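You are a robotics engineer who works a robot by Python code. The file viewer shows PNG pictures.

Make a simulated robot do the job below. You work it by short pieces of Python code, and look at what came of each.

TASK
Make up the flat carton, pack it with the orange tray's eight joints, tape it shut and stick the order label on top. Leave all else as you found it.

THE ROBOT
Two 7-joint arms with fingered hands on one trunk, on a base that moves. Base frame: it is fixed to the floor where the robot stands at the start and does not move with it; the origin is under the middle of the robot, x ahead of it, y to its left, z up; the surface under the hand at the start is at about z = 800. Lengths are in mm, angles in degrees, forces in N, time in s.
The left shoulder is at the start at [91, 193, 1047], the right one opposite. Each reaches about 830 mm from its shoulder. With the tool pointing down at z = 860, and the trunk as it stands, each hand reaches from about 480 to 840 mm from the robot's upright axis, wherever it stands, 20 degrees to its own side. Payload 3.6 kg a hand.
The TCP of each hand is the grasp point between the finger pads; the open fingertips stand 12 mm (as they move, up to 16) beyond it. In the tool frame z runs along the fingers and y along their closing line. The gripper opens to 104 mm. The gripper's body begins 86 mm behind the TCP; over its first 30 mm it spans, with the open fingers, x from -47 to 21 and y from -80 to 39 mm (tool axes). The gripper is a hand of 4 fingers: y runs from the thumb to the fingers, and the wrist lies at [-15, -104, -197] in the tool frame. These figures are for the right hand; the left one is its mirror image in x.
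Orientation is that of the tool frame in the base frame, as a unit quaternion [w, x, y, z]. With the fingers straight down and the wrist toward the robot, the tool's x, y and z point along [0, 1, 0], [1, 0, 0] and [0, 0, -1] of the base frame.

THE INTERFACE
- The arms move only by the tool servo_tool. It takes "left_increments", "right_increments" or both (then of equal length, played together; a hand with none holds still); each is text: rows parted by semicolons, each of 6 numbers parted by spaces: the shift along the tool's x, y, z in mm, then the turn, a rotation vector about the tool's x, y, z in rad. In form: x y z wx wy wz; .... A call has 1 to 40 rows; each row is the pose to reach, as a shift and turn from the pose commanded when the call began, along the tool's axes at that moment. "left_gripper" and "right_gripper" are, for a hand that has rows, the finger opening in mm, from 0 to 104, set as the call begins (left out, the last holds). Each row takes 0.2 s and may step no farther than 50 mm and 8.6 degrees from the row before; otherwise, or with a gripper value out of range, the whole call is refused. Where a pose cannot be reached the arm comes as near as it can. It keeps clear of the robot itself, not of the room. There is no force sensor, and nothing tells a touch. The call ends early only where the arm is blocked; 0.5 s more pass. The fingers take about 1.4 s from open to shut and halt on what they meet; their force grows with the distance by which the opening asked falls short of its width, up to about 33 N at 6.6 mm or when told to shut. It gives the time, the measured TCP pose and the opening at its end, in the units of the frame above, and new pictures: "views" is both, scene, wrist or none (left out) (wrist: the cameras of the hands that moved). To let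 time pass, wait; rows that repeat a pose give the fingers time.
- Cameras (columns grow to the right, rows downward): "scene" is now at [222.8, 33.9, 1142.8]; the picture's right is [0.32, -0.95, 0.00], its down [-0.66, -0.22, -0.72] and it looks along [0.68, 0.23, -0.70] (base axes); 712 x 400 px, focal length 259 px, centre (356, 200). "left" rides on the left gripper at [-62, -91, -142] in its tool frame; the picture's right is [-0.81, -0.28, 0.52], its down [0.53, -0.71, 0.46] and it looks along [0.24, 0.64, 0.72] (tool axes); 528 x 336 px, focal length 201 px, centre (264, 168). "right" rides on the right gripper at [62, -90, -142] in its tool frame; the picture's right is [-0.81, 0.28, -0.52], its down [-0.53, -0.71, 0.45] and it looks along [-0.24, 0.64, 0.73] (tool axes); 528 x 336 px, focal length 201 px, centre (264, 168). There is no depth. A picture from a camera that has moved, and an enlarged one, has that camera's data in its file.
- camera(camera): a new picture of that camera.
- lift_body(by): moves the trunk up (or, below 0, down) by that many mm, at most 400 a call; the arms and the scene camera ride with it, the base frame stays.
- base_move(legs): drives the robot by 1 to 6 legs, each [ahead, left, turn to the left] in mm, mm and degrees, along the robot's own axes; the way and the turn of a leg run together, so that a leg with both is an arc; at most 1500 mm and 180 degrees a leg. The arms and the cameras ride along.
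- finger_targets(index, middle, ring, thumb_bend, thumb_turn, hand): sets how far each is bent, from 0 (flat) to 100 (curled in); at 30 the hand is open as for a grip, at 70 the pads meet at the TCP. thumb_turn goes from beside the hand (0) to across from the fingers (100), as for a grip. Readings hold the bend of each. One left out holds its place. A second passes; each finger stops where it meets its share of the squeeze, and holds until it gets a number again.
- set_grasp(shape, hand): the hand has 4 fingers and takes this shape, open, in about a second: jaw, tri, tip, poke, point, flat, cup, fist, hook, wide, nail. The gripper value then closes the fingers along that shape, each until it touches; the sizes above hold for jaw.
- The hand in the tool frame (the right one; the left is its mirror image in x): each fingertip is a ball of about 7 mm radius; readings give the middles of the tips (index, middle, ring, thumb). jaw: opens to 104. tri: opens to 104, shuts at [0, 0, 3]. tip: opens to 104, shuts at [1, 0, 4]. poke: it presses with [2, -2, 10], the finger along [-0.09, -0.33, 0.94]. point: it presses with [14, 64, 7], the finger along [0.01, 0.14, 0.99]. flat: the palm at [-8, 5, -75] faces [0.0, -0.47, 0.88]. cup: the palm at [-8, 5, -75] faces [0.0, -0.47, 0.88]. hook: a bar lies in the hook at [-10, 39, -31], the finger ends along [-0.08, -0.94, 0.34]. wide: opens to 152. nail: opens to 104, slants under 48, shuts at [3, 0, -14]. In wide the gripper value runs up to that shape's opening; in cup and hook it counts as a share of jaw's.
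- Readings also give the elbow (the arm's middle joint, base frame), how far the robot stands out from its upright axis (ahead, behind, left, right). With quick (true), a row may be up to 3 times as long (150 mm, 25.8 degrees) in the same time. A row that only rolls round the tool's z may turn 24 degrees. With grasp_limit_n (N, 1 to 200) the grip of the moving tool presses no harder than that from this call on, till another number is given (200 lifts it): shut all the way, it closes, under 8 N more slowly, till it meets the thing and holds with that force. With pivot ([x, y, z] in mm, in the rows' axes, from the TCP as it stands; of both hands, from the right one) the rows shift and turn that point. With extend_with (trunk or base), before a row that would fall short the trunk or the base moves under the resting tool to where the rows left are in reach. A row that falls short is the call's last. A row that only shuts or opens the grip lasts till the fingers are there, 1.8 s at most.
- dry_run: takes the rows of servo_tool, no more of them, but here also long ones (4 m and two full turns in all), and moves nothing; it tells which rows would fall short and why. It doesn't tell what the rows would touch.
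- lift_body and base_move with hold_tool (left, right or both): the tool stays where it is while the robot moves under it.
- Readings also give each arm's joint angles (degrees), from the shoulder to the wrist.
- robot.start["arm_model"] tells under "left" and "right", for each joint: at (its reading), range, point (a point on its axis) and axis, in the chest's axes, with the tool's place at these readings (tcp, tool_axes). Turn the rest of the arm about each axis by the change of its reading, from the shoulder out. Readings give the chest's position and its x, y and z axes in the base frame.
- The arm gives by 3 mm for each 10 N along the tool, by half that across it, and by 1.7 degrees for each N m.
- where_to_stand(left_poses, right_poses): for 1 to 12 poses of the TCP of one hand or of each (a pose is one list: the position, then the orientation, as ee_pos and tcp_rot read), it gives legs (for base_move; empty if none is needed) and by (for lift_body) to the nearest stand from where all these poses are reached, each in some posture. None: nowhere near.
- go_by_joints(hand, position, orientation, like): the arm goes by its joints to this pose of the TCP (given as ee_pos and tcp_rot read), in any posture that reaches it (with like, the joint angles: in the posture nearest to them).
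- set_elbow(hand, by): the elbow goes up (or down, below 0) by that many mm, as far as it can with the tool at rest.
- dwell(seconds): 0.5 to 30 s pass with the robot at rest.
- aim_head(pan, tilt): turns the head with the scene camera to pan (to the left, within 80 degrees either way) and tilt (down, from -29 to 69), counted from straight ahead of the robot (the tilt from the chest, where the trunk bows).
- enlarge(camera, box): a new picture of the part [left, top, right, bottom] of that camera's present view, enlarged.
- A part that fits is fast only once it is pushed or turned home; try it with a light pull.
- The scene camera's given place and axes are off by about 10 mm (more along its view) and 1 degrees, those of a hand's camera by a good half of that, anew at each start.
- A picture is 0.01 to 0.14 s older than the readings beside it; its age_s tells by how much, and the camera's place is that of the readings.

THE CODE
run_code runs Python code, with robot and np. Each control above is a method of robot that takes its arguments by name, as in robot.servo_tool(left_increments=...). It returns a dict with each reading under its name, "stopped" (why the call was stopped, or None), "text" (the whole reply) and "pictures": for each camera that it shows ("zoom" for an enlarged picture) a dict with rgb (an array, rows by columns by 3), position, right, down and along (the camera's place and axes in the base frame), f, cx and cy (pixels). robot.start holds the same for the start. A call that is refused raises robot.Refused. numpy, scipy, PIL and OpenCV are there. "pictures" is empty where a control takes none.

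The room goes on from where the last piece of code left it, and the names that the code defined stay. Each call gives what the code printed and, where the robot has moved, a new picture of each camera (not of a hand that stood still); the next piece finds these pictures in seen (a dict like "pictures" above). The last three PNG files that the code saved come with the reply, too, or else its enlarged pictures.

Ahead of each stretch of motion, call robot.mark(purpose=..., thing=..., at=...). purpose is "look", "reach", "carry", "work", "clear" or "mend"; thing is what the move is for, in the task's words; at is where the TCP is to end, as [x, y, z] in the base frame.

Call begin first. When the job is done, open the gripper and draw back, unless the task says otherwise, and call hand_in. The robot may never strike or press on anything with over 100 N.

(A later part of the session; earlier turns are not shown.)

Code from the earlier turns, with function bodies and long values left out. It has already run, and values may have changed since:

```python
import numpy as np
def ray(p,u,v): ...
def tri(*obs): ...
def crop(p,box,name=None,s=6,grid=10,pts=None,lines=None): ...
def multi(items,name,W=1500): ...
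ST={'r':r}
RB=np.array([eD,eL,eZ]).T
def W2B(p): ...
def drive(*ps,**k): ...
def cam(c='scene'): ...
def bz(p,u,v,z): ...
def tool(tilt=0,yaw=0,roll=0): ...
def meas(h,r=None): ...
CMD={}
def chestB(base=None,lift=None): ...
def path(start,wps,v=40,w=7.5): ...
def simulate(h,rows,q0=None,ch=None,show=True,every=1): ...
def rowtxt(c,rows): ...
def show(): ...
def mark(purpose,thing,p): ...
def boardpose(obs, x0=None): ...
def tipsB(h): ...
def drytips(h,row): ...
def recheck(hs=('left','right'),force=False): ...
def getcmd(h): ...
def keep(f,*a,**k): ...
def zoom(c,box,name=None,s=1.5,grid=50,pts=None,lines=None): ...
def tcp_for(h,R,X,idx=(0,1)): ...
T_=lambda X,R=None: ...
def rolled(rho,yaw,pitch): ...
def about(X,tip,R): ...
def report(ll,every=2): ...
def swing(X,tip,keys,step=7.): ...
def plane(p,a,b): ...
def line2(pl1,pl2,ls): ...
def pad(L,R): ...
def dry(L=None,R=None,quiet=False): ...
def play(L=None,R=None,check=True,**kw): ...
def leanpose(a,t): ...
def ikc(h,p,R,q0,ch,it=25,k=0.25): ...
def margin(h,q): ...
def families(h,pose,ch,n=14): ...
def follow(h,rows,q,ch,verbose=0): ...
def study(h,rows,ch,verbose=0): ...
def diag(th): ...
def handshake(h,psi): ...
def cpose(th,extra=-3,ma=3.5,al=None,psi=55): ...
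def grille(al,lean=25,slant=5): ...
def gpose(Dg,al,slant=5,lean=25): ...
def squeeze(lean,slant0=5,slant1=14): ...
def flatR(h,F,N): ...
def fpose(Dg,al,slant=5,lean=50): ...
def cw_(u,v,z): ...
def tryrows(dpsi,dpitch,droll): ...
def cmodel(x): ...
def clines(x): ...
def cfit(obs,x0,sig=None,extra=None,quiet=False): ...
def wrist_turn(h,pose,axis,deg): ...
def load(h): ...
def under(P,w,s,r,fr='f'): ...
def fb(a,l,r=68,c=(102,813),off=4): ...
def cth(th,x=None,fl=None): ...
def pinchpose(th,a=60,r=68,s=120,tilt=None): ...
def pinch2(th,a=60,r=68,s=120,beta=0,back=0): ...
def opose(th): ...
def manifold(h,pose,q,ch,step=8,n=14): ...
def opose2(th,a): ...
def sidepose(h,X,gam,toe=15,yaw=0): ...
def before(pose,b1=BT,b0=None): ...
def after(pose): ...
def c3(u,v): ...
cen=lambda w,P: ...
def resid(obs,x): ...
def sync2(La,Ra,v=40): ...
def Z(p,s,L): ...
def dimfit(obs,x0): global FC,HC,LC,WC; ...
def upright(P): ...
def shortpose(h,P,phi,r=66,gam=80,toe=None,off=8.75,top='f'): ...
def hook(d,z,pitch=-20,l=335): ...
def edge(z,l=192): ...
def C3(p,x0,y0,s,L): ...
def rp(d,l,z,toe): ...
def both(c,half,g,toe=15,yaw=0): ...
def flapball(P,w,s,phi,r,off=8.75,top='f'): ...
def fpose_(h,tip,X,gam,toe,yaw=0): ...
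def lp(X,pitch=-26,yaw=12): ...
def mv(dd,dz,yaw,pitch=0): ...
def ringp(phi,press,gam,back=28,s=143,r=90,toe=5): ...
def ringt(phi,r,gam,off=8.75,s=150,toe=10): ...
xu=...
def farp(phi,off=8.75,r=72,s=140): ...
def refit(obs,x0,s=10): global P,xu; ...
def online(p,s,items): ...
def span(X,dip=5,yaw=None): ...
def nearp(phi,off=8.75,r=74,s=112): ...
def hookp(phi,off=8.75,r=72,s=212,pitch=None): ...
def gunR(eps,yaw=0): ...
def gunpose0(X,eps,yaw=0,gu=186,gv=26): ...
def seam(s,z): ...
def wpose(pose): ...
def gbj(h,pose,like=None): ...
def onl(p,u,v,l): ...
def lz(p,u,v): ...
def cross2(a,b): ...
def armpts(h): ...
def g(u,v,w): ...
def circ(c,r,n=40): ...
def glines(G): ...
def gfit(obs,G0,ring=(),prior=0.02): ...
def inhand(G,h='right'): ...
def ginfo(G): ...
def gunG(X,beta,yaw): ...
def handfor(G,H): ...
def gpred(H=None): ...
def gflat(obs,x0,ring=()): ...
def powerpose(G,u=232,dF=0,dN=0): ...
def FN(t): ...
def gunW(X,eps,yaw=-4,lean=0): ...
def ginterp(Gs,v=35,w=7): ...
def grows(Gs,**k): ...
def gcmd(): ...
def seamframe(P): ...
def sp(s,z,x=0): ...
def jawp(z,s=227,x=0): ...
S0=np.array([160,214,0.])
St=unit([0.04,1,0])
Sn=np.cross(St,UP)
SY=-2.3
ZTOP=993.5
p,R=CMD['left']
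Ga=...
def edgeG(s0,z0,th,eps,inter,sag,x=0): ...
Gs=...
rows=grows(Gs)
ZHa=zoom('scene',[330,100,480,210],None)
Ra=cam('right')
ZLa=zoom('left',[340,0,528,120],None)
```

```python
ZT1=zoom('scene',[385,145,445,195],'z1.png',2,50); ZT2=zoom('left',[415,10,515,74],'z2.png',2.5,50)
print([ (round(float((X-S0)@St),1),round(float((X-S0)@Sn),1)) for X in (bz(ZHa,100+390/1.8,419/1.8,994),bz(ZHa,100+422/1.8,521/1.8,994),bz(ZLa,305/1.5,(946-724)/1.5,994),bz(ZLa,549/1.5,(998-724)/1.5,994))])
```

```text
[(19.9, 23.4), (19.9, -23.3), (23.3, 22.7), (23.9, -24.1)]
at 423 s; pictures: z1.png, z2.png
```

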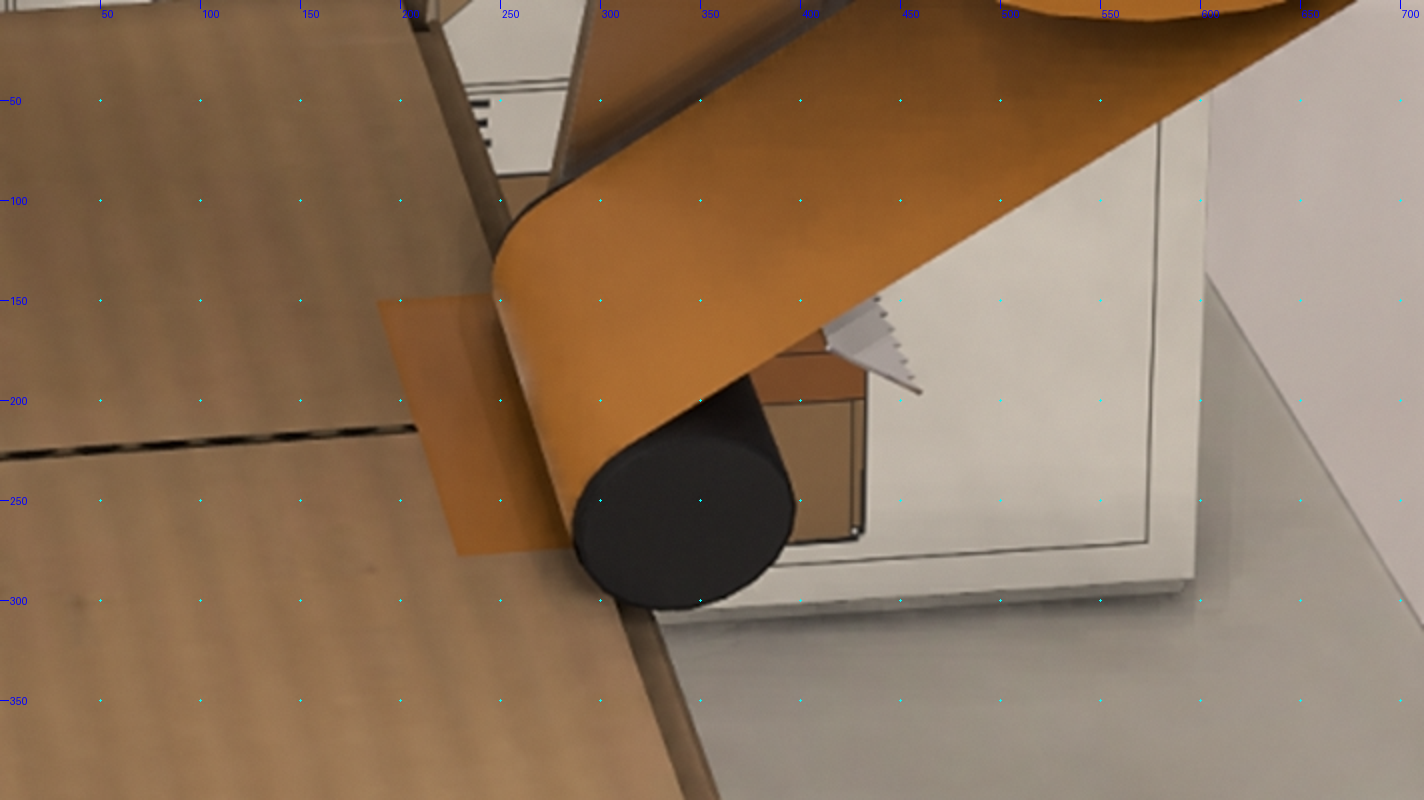

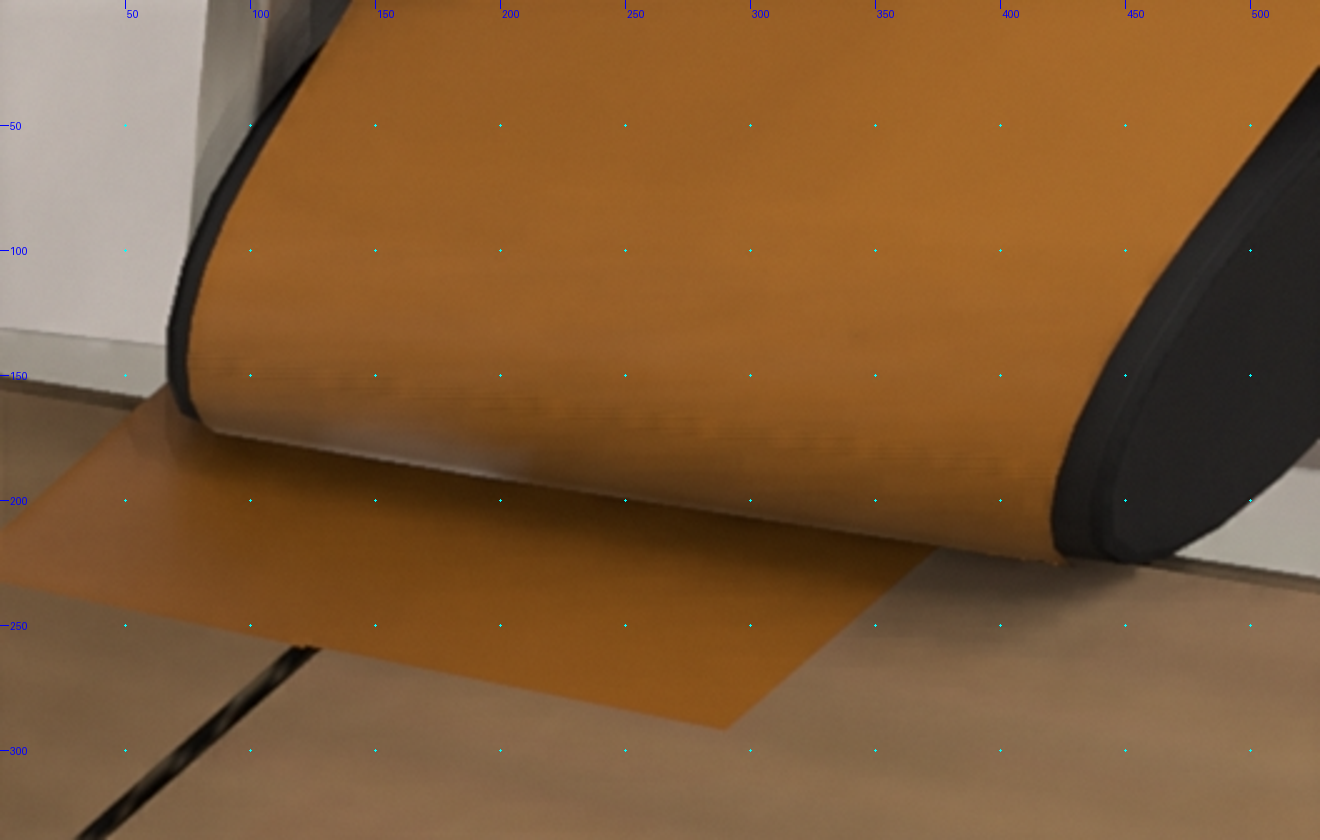

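```python
def rollerpos(obs):
    X,e=tri(*obs); X=W2B(X); return np.array([(X-S0)@St,(X-S0)@Sn,X[2]]).round(1),e
def onx(p,u,v,x):
    o,d=ray(p,u,v); o=W2B(o); d=RB.T@d; X=o+d*(x-(o-S0)@Sn)/(d@Sn); return np.array([(X-S0)@St,X[2]]).round(1)
print('near end centre if x=-31:',onx(ZT1,342,260.5,-31))
rows=grows([gcmd(),gunW(sp(44,gcmd()[0][2]+7,3),90,SY)+(3,)])
mark('work','tape on the bottom seam',rows[-1][0])
play(None,rows); show(); print(load('right'),gpred()[0])
ZHa=zoom('scene',[330,100,480,210],None); Ra=cam('right'); ZLa=zoom('left',[340,0,528,120],None)
multi([(ZHa,(100,0,600,400),1.8,0,None,glines(gpred())),(Ra,(140,20,320,200),3,20),(ZLa,(0,0,528,336),1.5,0)],'a.png')
```

```text
near end centre if x=-31: [  -2.8 1003.1]
left [ 164.68  431.17 1003.1 ] off [-0.15  0.56 10.42] 1.2 deg w 80.6 q [ 94.  32. -53. 111.  48. -93.  46.] elb [ -57.  696. 1069.]
right [ 222.91  244.35 1232.  ] off [-1.05 -0.48  0.15] 0.2 deg w 19.8 q [  80.   28.   -6.  100.   93.  -70. -112.] elb [ -66.   20. 1026.]
base [-377.78  350.56    1.18] lift 127.0 t 424.8
[ 0.04 -0.06 -0.06] [ 164.12  257.73 1007.56]
at 425 s; pictures: scene, right, a.png
```

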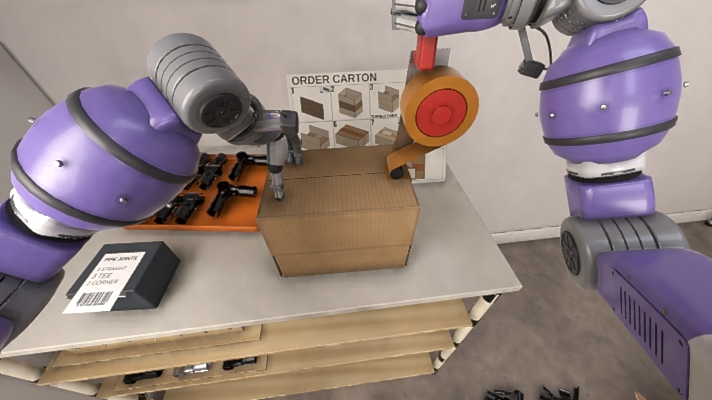

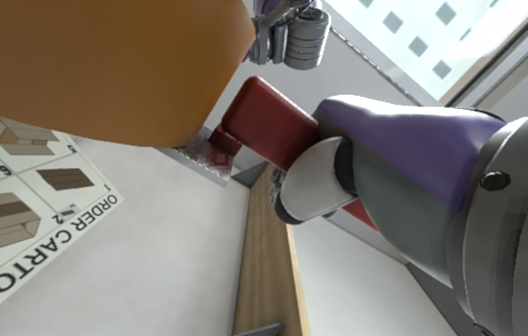

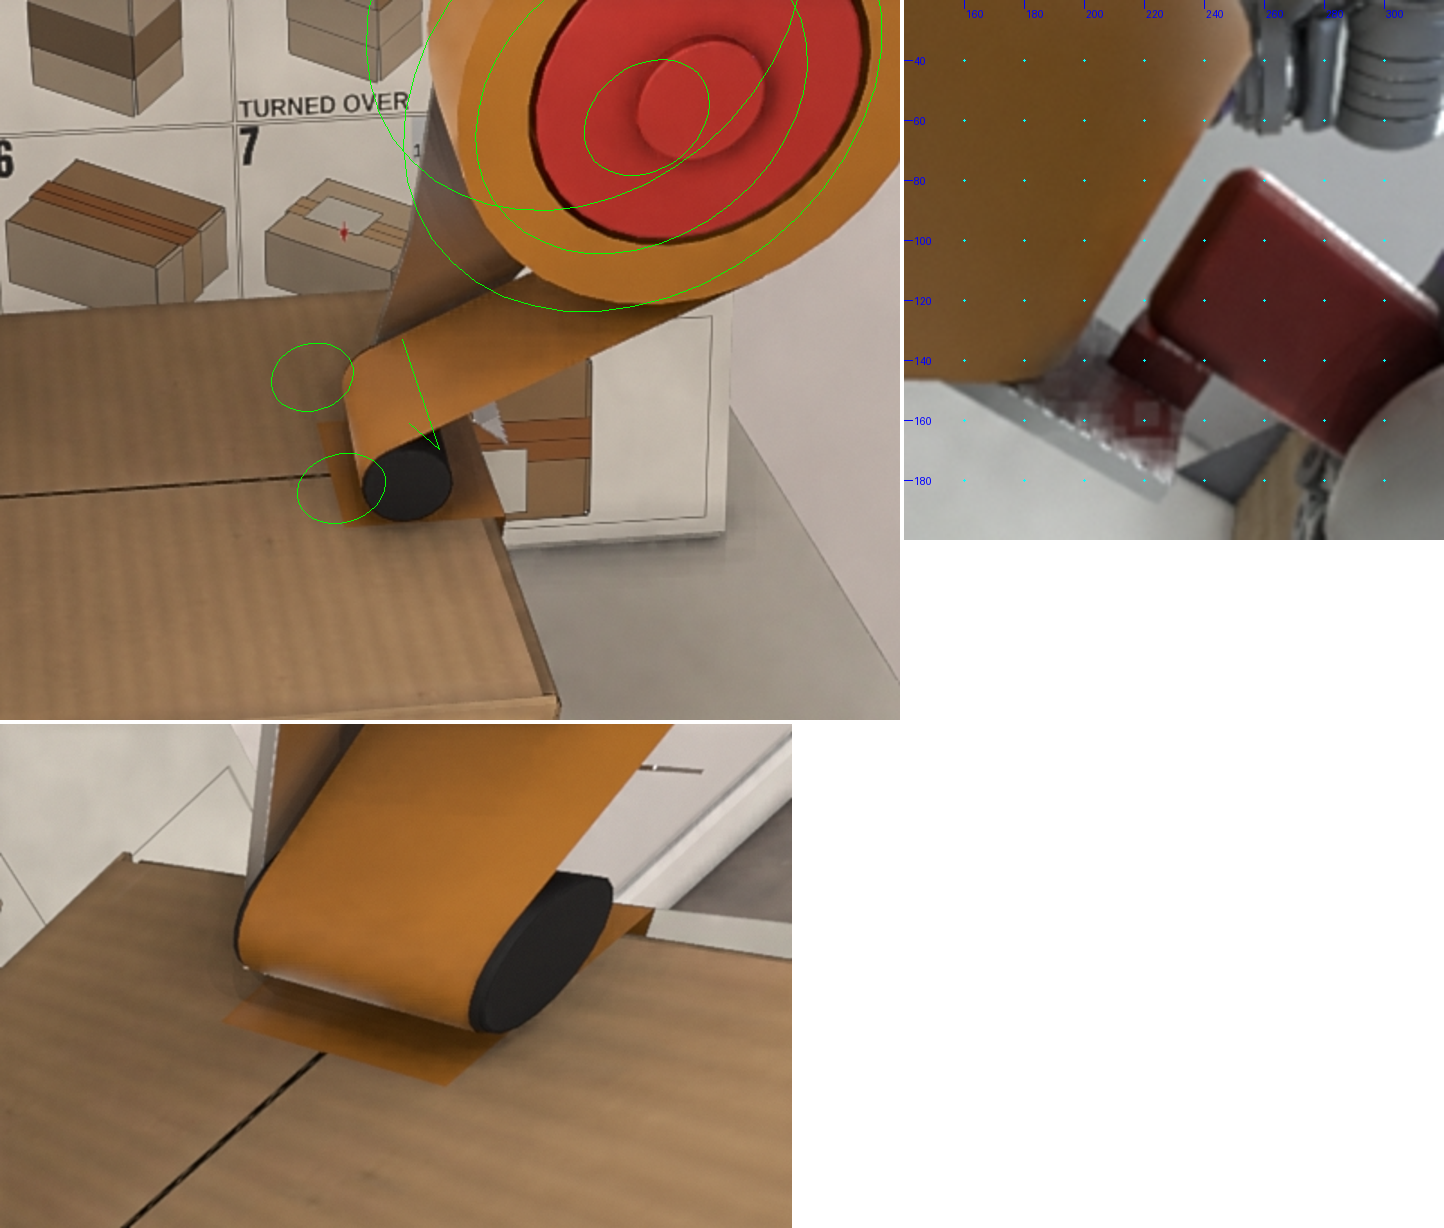

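```python
print('near end',rollerpos([(ZHa,100+407/1.8,485/1.8),(ZLa,541/1.5,(955-724)/1.5)]))
Gb=gfit(C3(ZHa,100,0,1.8,[('roller',407,485),('cap',700,100),('bladeT',508,443),('rollerB',385,380)])+Z(ZLa,1.5,[('roller',541,955-724),('rollerB',285,900-724)])+C3(Ra,140,20,3,[('plate',1163-904,500),('hsTR',1255-904,172)]),gpred(),[(ZHa,100+u/1.8,v/1.8) for u,v in ((532,110),(866,50),(660,241))],prior=0.1)
print('actual s,x,z',(Gb[0]-S0)@St,(Gb[0]-S0)@Sn,Gb[0][2]); Hb=ginfo(Gb)
multi([(ZHa,(200,0,600,330),1.8,0,None,glines(Gb)),(ZLa,(100,0,528,280),1.7,0,None,glines(Gb))],'a.png')
```

```text
near end (array([  26. ,  -22.4, 1005.3]), [0.9, 0.9])
resid [-0.  1. -0.  3. -1.  1. -1. -1.  1. -2. -1. -2.  1.  1. -1.  1. -1.  0. -2.]
actual s,x,z 24.614252608237795 2.979644982792693 1005.6859219572093
roller [ 164.   238.5 1005.7] u [0.01 0.06 1.  ] w [-1.    0.09  0.  ] | in hand [228.7  22.5 -43.9] [34.1 -1.5 -2.8]
at 425 s; pictures: a.png
```

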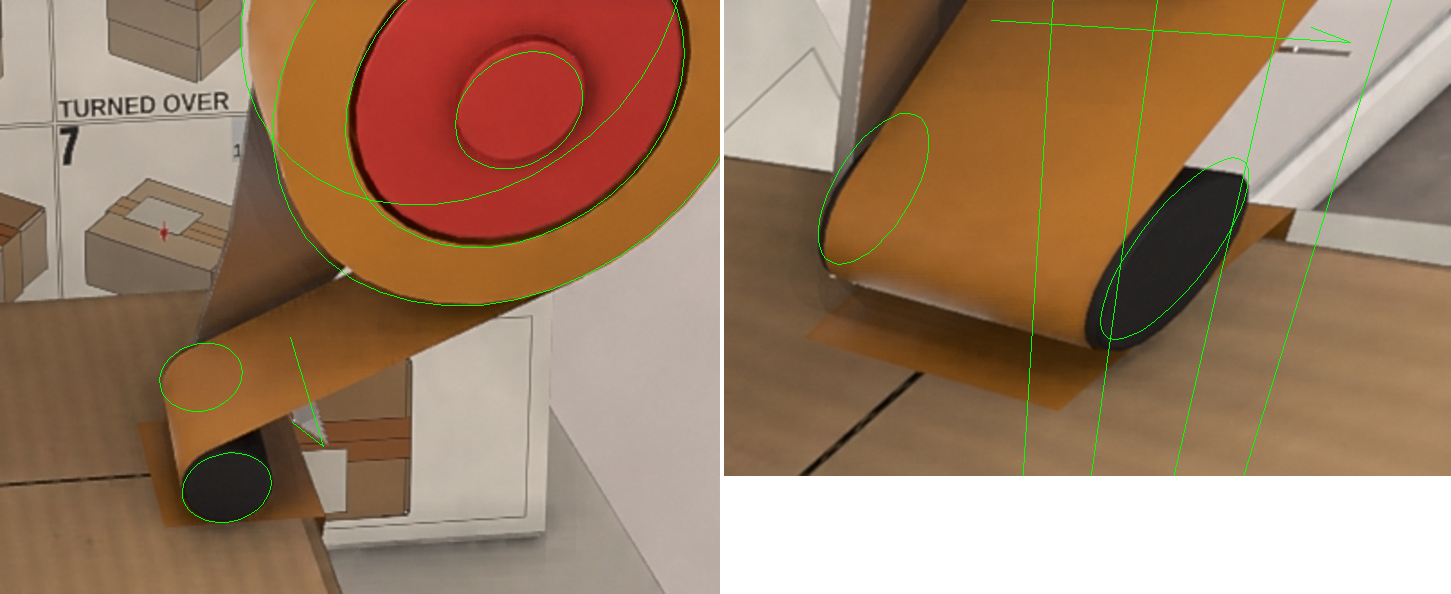

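```python
Hn=Hb
rows=grows([gcmd(),gunW(sp(27,ZTOP+12-5.5,1),87,SY)+(3,),gunW(sp(160,ZTOP+12-5.5,0),87,SY)+(14,)])
mark('work','tape on the bottom seam',rows[-1][0])
play(None,rows); show(); print(load('right'),gpred()[0],load('left'))
ZHa=zoom('scene',[250,90,450,230],'z1.png',2,50,lines=glines(gpred())); Ra=cam('right'); crop(Ra,(140,20,320,200),'r.png',3,20)
```

```text
left [ 165.69  432.5  1003.6 ] off [ 0.87  1.88 10.92] 1.2 deg w 80.6 q [ 94.  32. -53. 111.  48. -93.  46.] elb [ -57.  696. 1069.]
right [ 223.63  381.08 1229.8 ] off [-0.96  0.54  3.32] 0.7 deg w 19.8 q [  85.   16.  -19.  101.   80.  -62. -105.] elb [ -34.   88. 1025.]
base [-377.78  350.56    1.17] lift 127.0 t 427.7
[-0.17  0.39 -0.08] [ 162.78  373.43 1004.04] [-0.13 -0.64  0.25]
at 428 s; pictures: scene, right, z1.png, r.png
```

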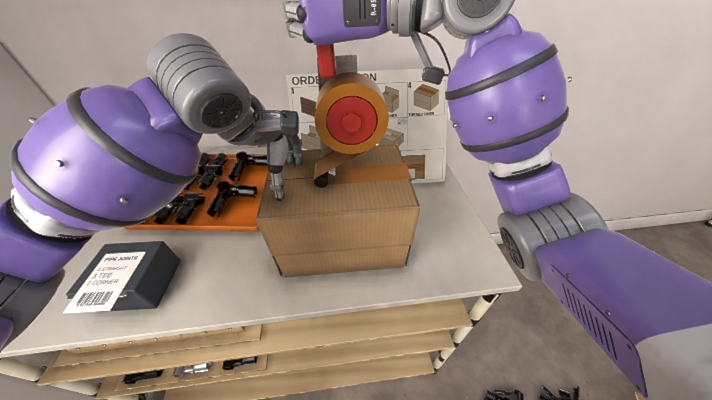

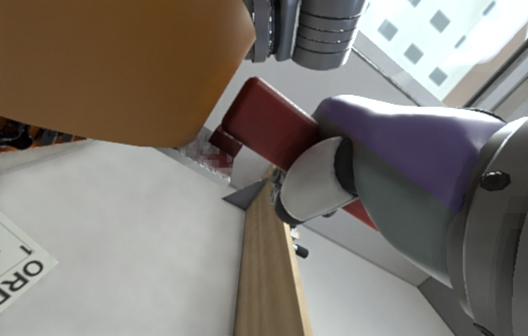

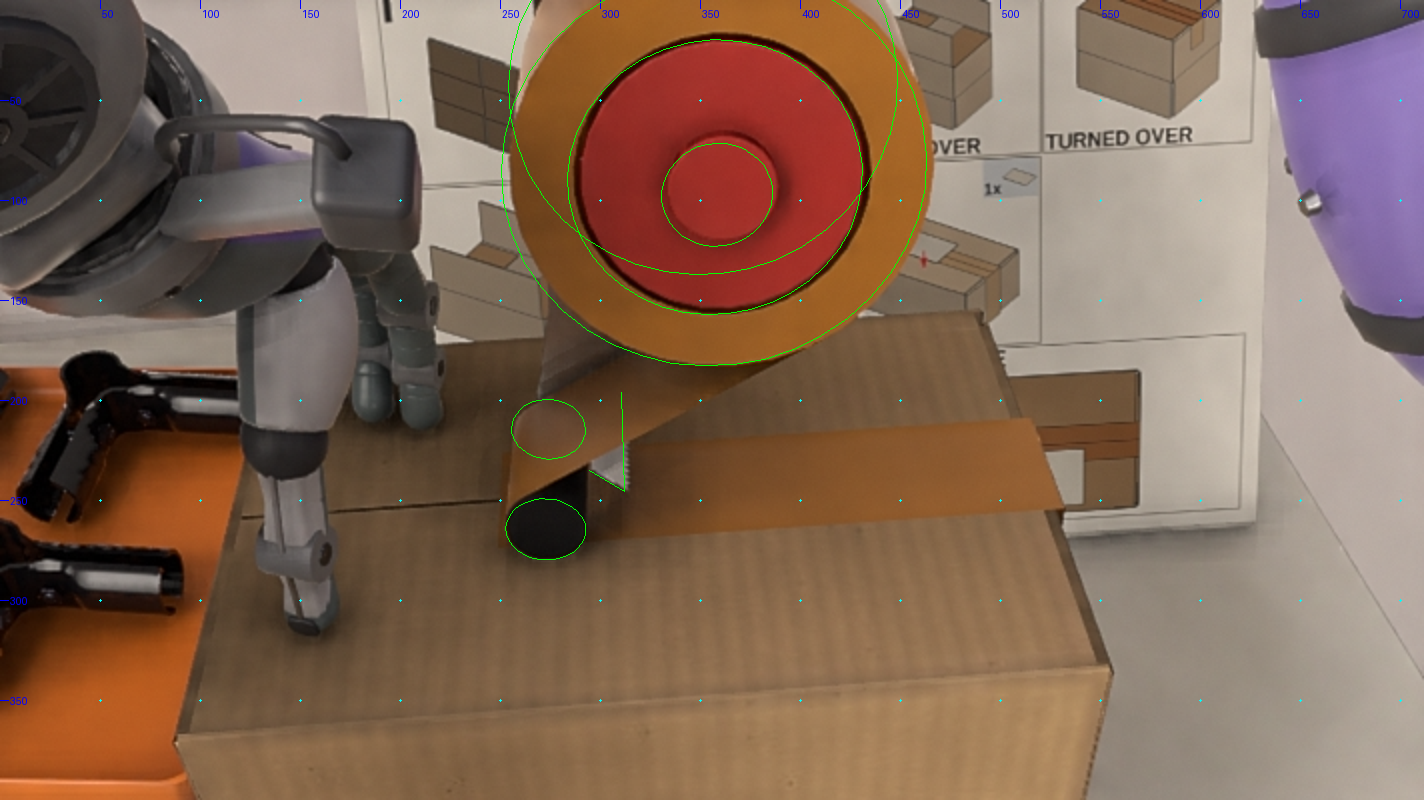

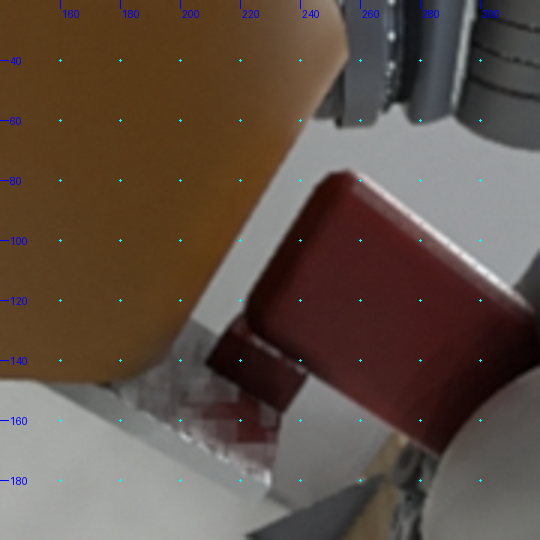

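```python
BT=np.array([-375,425,20.]); chT=chestB(BT,127)
Rl2=tool(30,-33); ltm=np.array(ST['r']['left_fingertips'])[1]
def leftpress(z,s=215,x=-68,R=None): return about(sp(s,z,x),ltm,Rl2 if R is None else R)
Lrows=path(CMD['left'],[(CMD['left'][0]+[0,0,26],None),about(sp(220,1022,-25),ltm,tool(8,-22)),leftpress(1018),leftpress(994)])
qL=follow('left',[CMD['left']],np.array(ST['r']['left_joint angles']),chT)[0][0]; oL=follow('left',Lrows,qL,chT,4)
Gs=[gcmd(),gunW(sp(250,1001),80,SY),gunW(sp(268,1000),45,SY),gunW(sp(266,985),18,SY),gunW(sp(266,945),18,SY),gunW(sp(272,940),65,SY)]
qR=follow('right',[CMD['right']],np.array(ST['r']['right_joint angles']),chT)[0][0]; oR=follow('right',grows(Gs),qR,chT,4)
cl=(CMD['left'][0].copy(),CMD['left'][1].copy()); cr=(CMD['right'][0].copy(),CMD['right'][1].copy())
mark('work','tape on the bottom seam',CMD['right'][0])
keep(drive,BT,hold_tool='both'); show(); print(CMD['left'][0]-cl[0],CMD['right'][0]-cr[0],load('right'),load('left'),gpred()[0],tipsB('left').round(0))
ZHa=zoom('scene',[330,100,590,290],'z1.png',2,50,lines=glines(gpred())+clines(xu)[:1])
```

```text
0 [ 165.  431. 1019.] err 0 0 q [102.  -2. -67.  86.  48. -87.  44.] elb [ -79.  697. 1116.] wr [  69.  470. 1217.]
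   4 [  77.  444. 1008.] err 0 0 q [ 93.  19. -71. 124.  35. -73.  51.] elb [-138.  796. 1066.] wr [ -60.  533. 1161.]
   7 [ 58. 445. 973.] err 0 0 q [ 81.  27. -75. 130.  18. -57.  49.] elb [-191.  823. 1018.] wr [ -92.  561. 1092.]
   0 [ 226.  420. 1226.] err 0 0 q [  66.   44.    2.  115.   89.  -62. -101.] elb [ -17.  119. 1023.] wr [ 114.  228. 1256.]
   4 [ 232.  558. 1209.] err 0 0 q [ 91.  33. -29. 106.  69. -71. -89.] elb [  47.  205. 1087.] wr [ 120.  387. 1300.]
   8 [ 236.  655. 1139.] err 0 0 q [107.  17. -53.  84.  62. -82. -91.] elb [  62.  308. 1149.] wr [ 127.  546. 1301.]
   12 [ 237.  692. 1038.] err 0 0 q [110.   4. -69.  64.  61. -84. -96.] elb [  44.  379. 1158.] wr [ 131.  646. 1229.]
   16 [ 236.  656. 1085.] err 0 0 q [106.  21. -63.  88.  63. -73. -87.] elb [  63.  287. 1140.] wr [ 127.  548. 1248.]
   20 [ 232.  577. 1147.] err 0 0 q [ 94.  42. -48. 108.  69. -53. -84.] elb [  40.  166. 1102.] wr [ 121.  407. 1241.]
legs [[16.5, 73.0, 18.83]] -> base [-375.32  425.2    19.51]
  cmd of right changed by [ 0.6  -2.15 -0.99] 0.3 deg
left [ 166.48  427.36 1003.8 ] off [-0.6   0.39  0.72] 0.2 deg w 81.3 q [100.  -3. -64.  88.  42. -88.  43.] elb [ -79.  691. 1088.]
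right [ 222.92  375.4  1229.8 ] off [-0.6   2.15  0.99] 0.3 deg w 19.8 q [  65.   42.   13.  114.   93.  -69. -103.] elb [ -23.  119. 1006.]
base [-375.32  425.2    19.51] lift 128.0 t 431.1
[ 2.25 -3.65 10.41] [-1.08 -7.29  2.33] [-0.13 -0.07  0.04] [ 0.07 -0.06 -0.02] [ 161.33  368.   1004.24] [[ 211.  411. 1001.]
 [ 215.  429. 1001.]
 [ 221.  441. 1004.]
 [ 119.  444. 1002.]]
at 431 s; pictures: scene, right, left, z1.png
```

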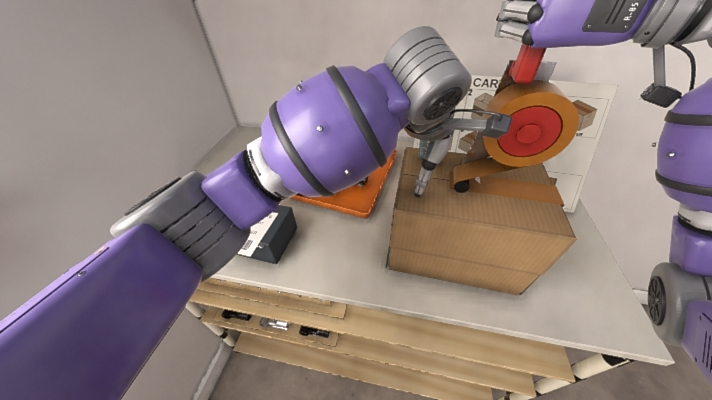

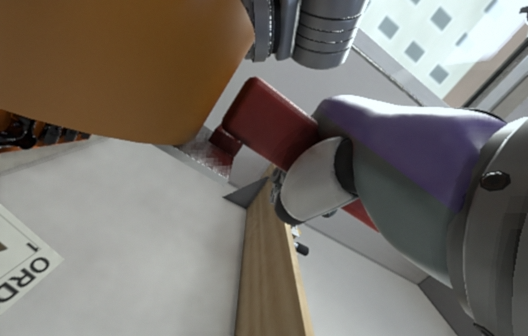

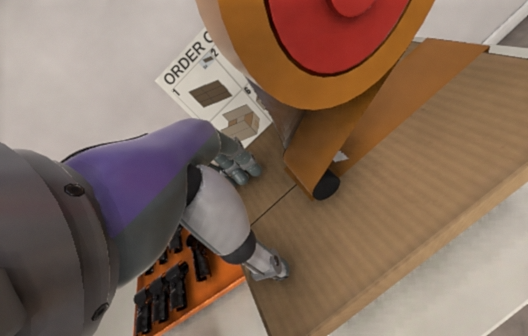

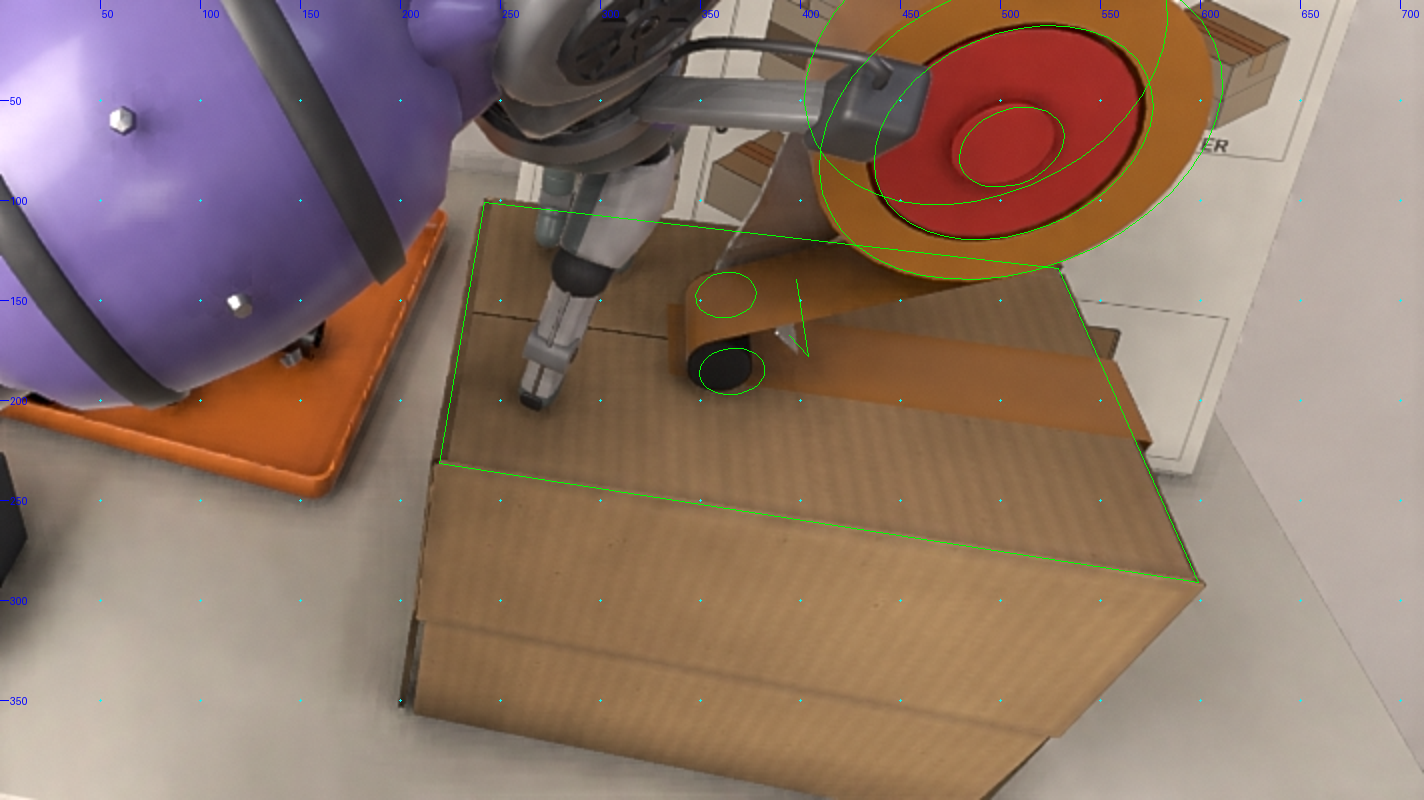

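```python
ltm=np.array([11.,45.,4.3])
Lrows=path(CMD['left'],[(CMD['left'][0]+[0,2,20],None,10),about(sp(222,1023,-22),ltm,tool(8,-22))+(25,),leftpress(1016,s=218)+(25,),leftpress(1003,s=218)+(7,),leftpress(990,s=218)+(4,)])
mark('work','hold the carton for the tape',Lrows[-1][0])
play(Lrows,None); show(); print(load('left'),ST['r']['left_fingertips'],[((t-S0)@St).round(0) for t in tipsB('left')],[((t-S0)@Sn).round(0) for t in tipsB('left')],tipsB('left')[:,2])
ZHa=zoom('scene',[330,100,590,290],'z1.png',2,50,lines=glines(gpred())+clines(xu)[:1])
```

```text
left [ 61.31 449.65 977.  ] off [1.02 1.94 5.78] 1.1 deg w 83.4 q [ 81.  28. -72. 132.  18. -58.  47.] elb [-194.  823. 1002.]
right [ 224.01  374.42 1229.  ] off [0.5  1.17 0.19] 0.2 deg w 19.8 q [  65.   42.   13.  114.   93.  -69. -103.] elb [ -23.  119. 1006.]
base [-375.32  425.2    19.51] lift 128.0 t 434.7
[-0.17 -0.63 -0.05] [[-6.5, 48.9, 3.1], [11.4, 50.2, 2.5], [26.8, 49.3, 0.8], [0.3, -49.2, 3.1]] [np.float64(204.0), np.float64(219.0), np.float64(233.0), np.float64(253.0)] [np.float64(-74.0), np.float64(-64.0), np.float64(-58.0), np.float64(-143.0)] [ 999.53 1000.83 1001.91  948.96]
at 435 s; pictures: scene, left, z1.png
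```

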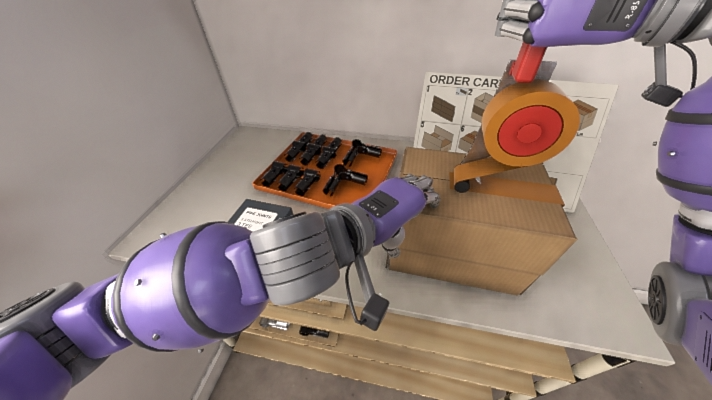

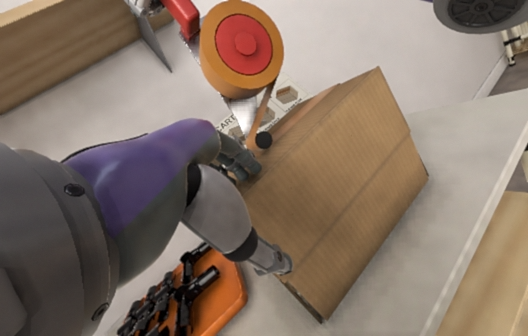

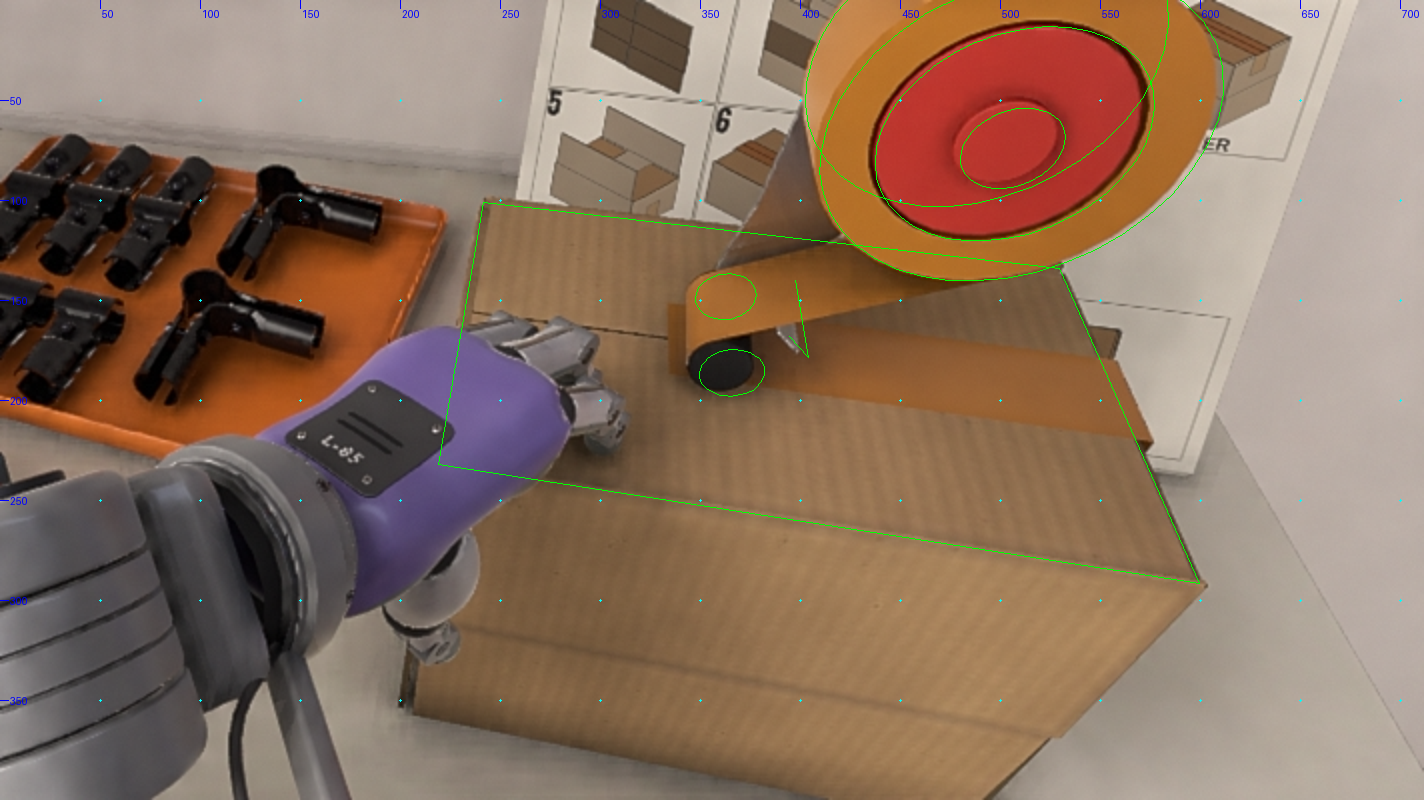

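```python
Ll=cam('left'); ZLb=zoom('left',[190,0,330,160],None); crop(ZLb,(0,0,528,336),'l.png',2,50,lines=glines(gpred()))
Gb=gfit(Z(ZHa,2,[('roller',720,364),('cap',1005,139),('bladeT',801,356)])+[(Ll,'roller',264,140),(Ll,'cap',245,42)],gpred(),[(ZHa,u/2,v/2) for u,v in ((871,170),(1050,21),(1143,105),(975,238))],prior=0.3)
print('actual s,x,z',(Gb[0]-S0)@St,(Gb[0]-S0)@Sn,Gb[0][2]); Hn=ginfo(Gb)
Gs=[gcmd(),gunW(sp(165,ZTOP+12-5.5,0),86,SY)+(3,),gunW(sp(249,ZTOP+12-5.5,0),84,SY)+(14,)]
rows=grows(Gs)
mark('work','tape on the bottom seam',rows[-1][0])
play(None,rows); show(); print(load('right'),gpred()[0],load('left'))
ZHa=zoom('scene',[330,100,590,290],'z1.png',2,50,lines=glines(gpred())+clines(xu)[:1])
```

```text
resid [ 1.  1. -0.  1. -1. -1. -0. -1. -1.  0.  0. -0. -1.  0.]
actual s,x,z 156.6527714007629 -3.1325410953303896 1003.5276874477612
roller [ 163.1  370.7 1003.5] u [0.07 0.03 1.  ] w [-1.    0.08  0.06] | in hand [228.7  23.9 -40.9] [35.7  0.5 -0.6]
left [ 60.26 447.25 978.3 ] off [-0.03 -0.46  7.08] 1.5 deg w 82.4 q [ 81.  28. -72. 132.  18. -58.  47.] elb [-189.  824. 1002.]
right [ 217.45  488.01 1229.5 ] off [0.48 1.67 1.92] 1.0 deg w 19.8 q [ 77.  35.  -7. 116.  78. -66. -96.] elb [  14.  169. 1021.]
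base [-375.32  425.2    19.51] lift 128.0 t 437.1
[-0.29  0.52 -0.15] [ 166.84  462.7  1002.88] [-0.3  -0.82 -0.03]
at 437 s; pictures: scene, right, l.png, z1.png
```

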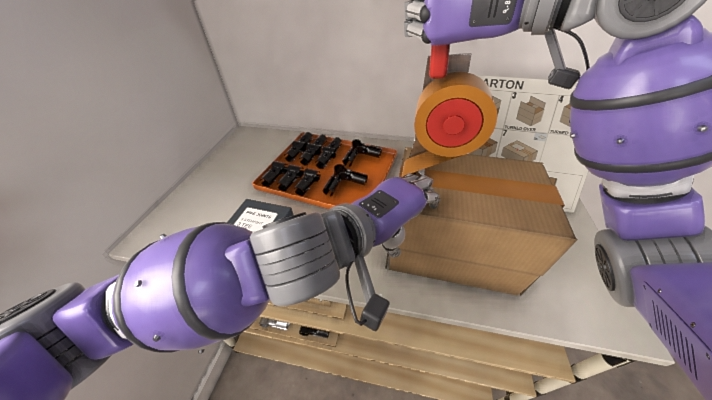

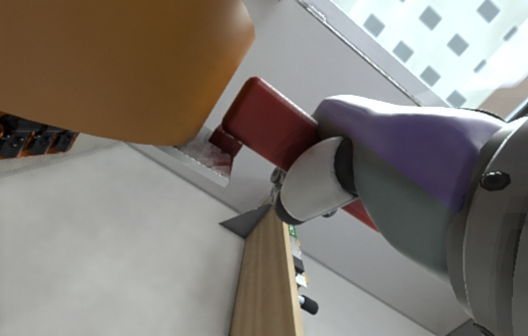

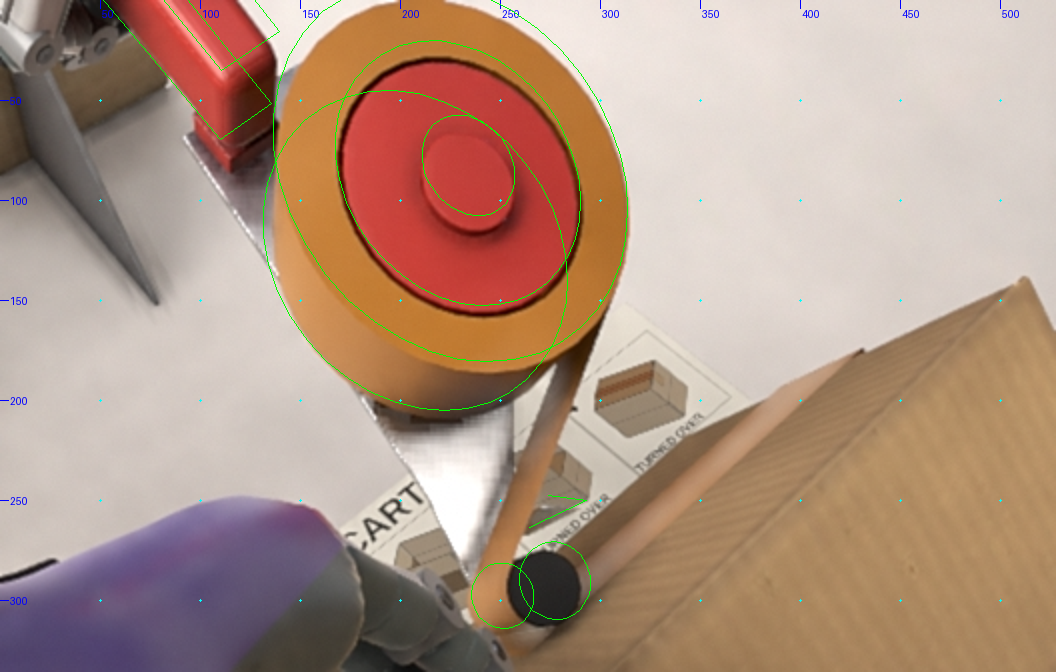

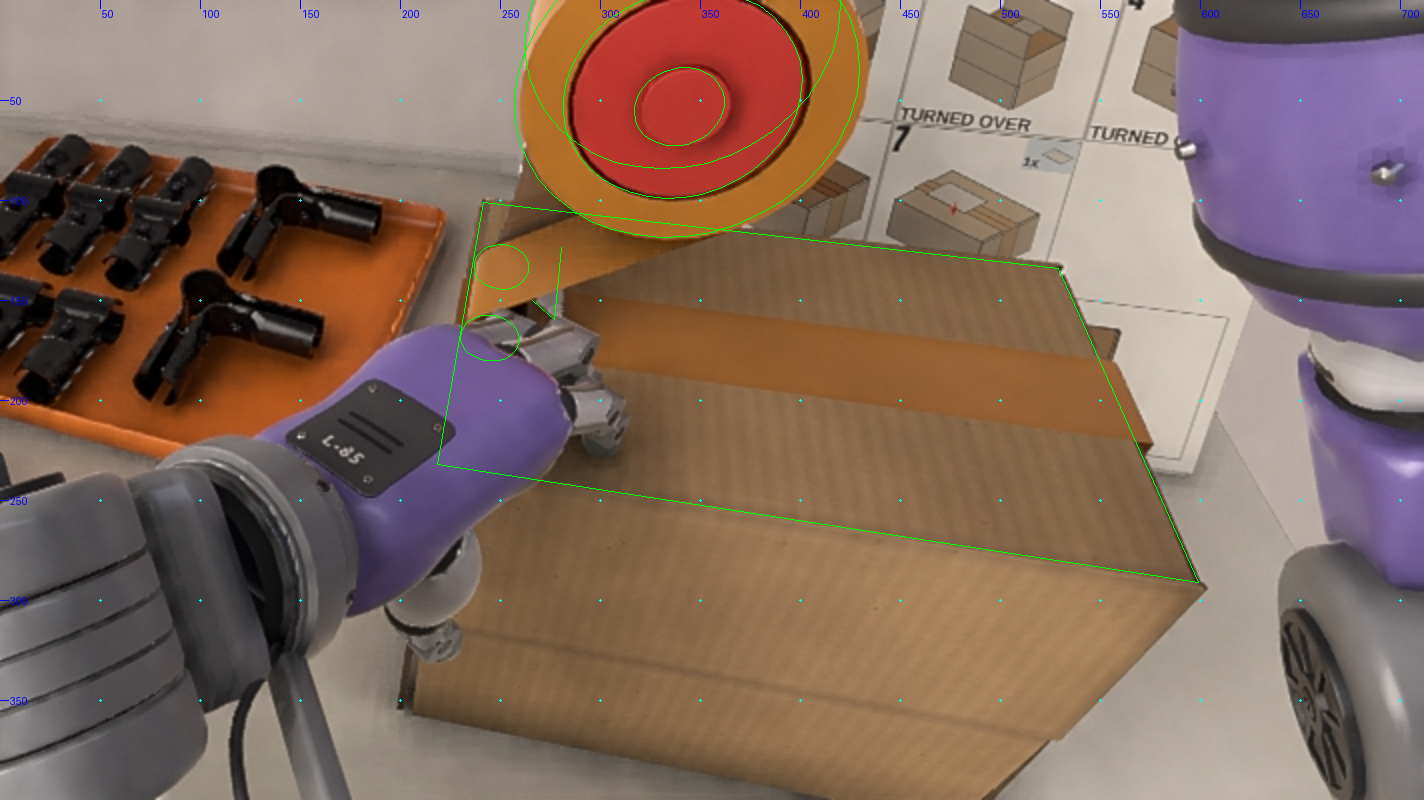

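```python
SE=262.5
Gs=[gcmd(),edgeG(254,ZTOP,90,65,4,0),edgeG(SE-1.5,992,110,48,3,-4),edgeG(SE-1.5,992,140,30,2.5,-7),edgeG(SE-1,991,170,20,2,-13),edgeG(SE,981,180,17,2.5,-18)+(5,)]
rows=grows(Gs); o=simulate('right',rows,every=4)
mark('work','tape on the bottom seam',rows[-1][0])
play(None,rows); show(); print(load('right'),gpred()[0],load('left'),tipsB('left').round(0))
ZHa=zoom('scene',[300,60,520,290],'z1.png',2,50,lines=glines(gpred())+clines(xu)[:1]); Ra=cam('right'); Ll=cam('left'); multi([(Ra,(140,20,320,200),3,20),(Ll,(60,0,360,240),3,0,None,glines(gpred()))],'a.png')
```

```text
0 [ 218.  513. 1224.] err 0 0 q [ 82.  34. -13. 114.  74. -69. -95.] elb [  27.  184. 1039.] wr [ 111.  324. 1278.]
4 [ 222.  607. 1186.] err 0 0 q [101.  23. -36.  99.  64. -83. -92.] elb [  61.  266. 1105.] wr [ 116.  457. 1314.]
8 [ 225.  676. 1117.] err 0 0 q [110.   8. -52.  77.  58. -91. -97.] elb [  55.  353. 1145.] wr [ 122.  590. 1297.]
12 [ 225.  698. 1064.] err 0 0 q [ 112.   -1.  -59.   63.   55.  -93. -101.] elb [  38.  400. 1152.] wr [ 124.  655. 1259.]
left [ 60.66 447.61 978.4 ] off [ 0.37 -0.1   7.18] 1.7 deg w 83.2 q [ 81.  28. -72. 132.  18. -58.  47.] elb [-190.  823. 1005.]
right [ 226.25  698.54 1063.9 ] off [0.79 0.62 0.15] 0.9 deg w 19.7 q [ 111.   -1.  -58.   63.   54.  -93. -102.] elb [  39.  401. 1148.]
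base [-375.32  425.2    19.51] lift 128.0 t 440.9
[ 0.47  0.2  -0.16] [170.03 482.33 995.7 ] [-0.32 -0.92  0.  ] [[  93.  418.  999.]
 [ 103.  432. 1001.]
 [ 111.  447. 1004.]
 [  27.  470.  950.]]
at 441 s; pictures: scene, right, z1.png, a.png
```

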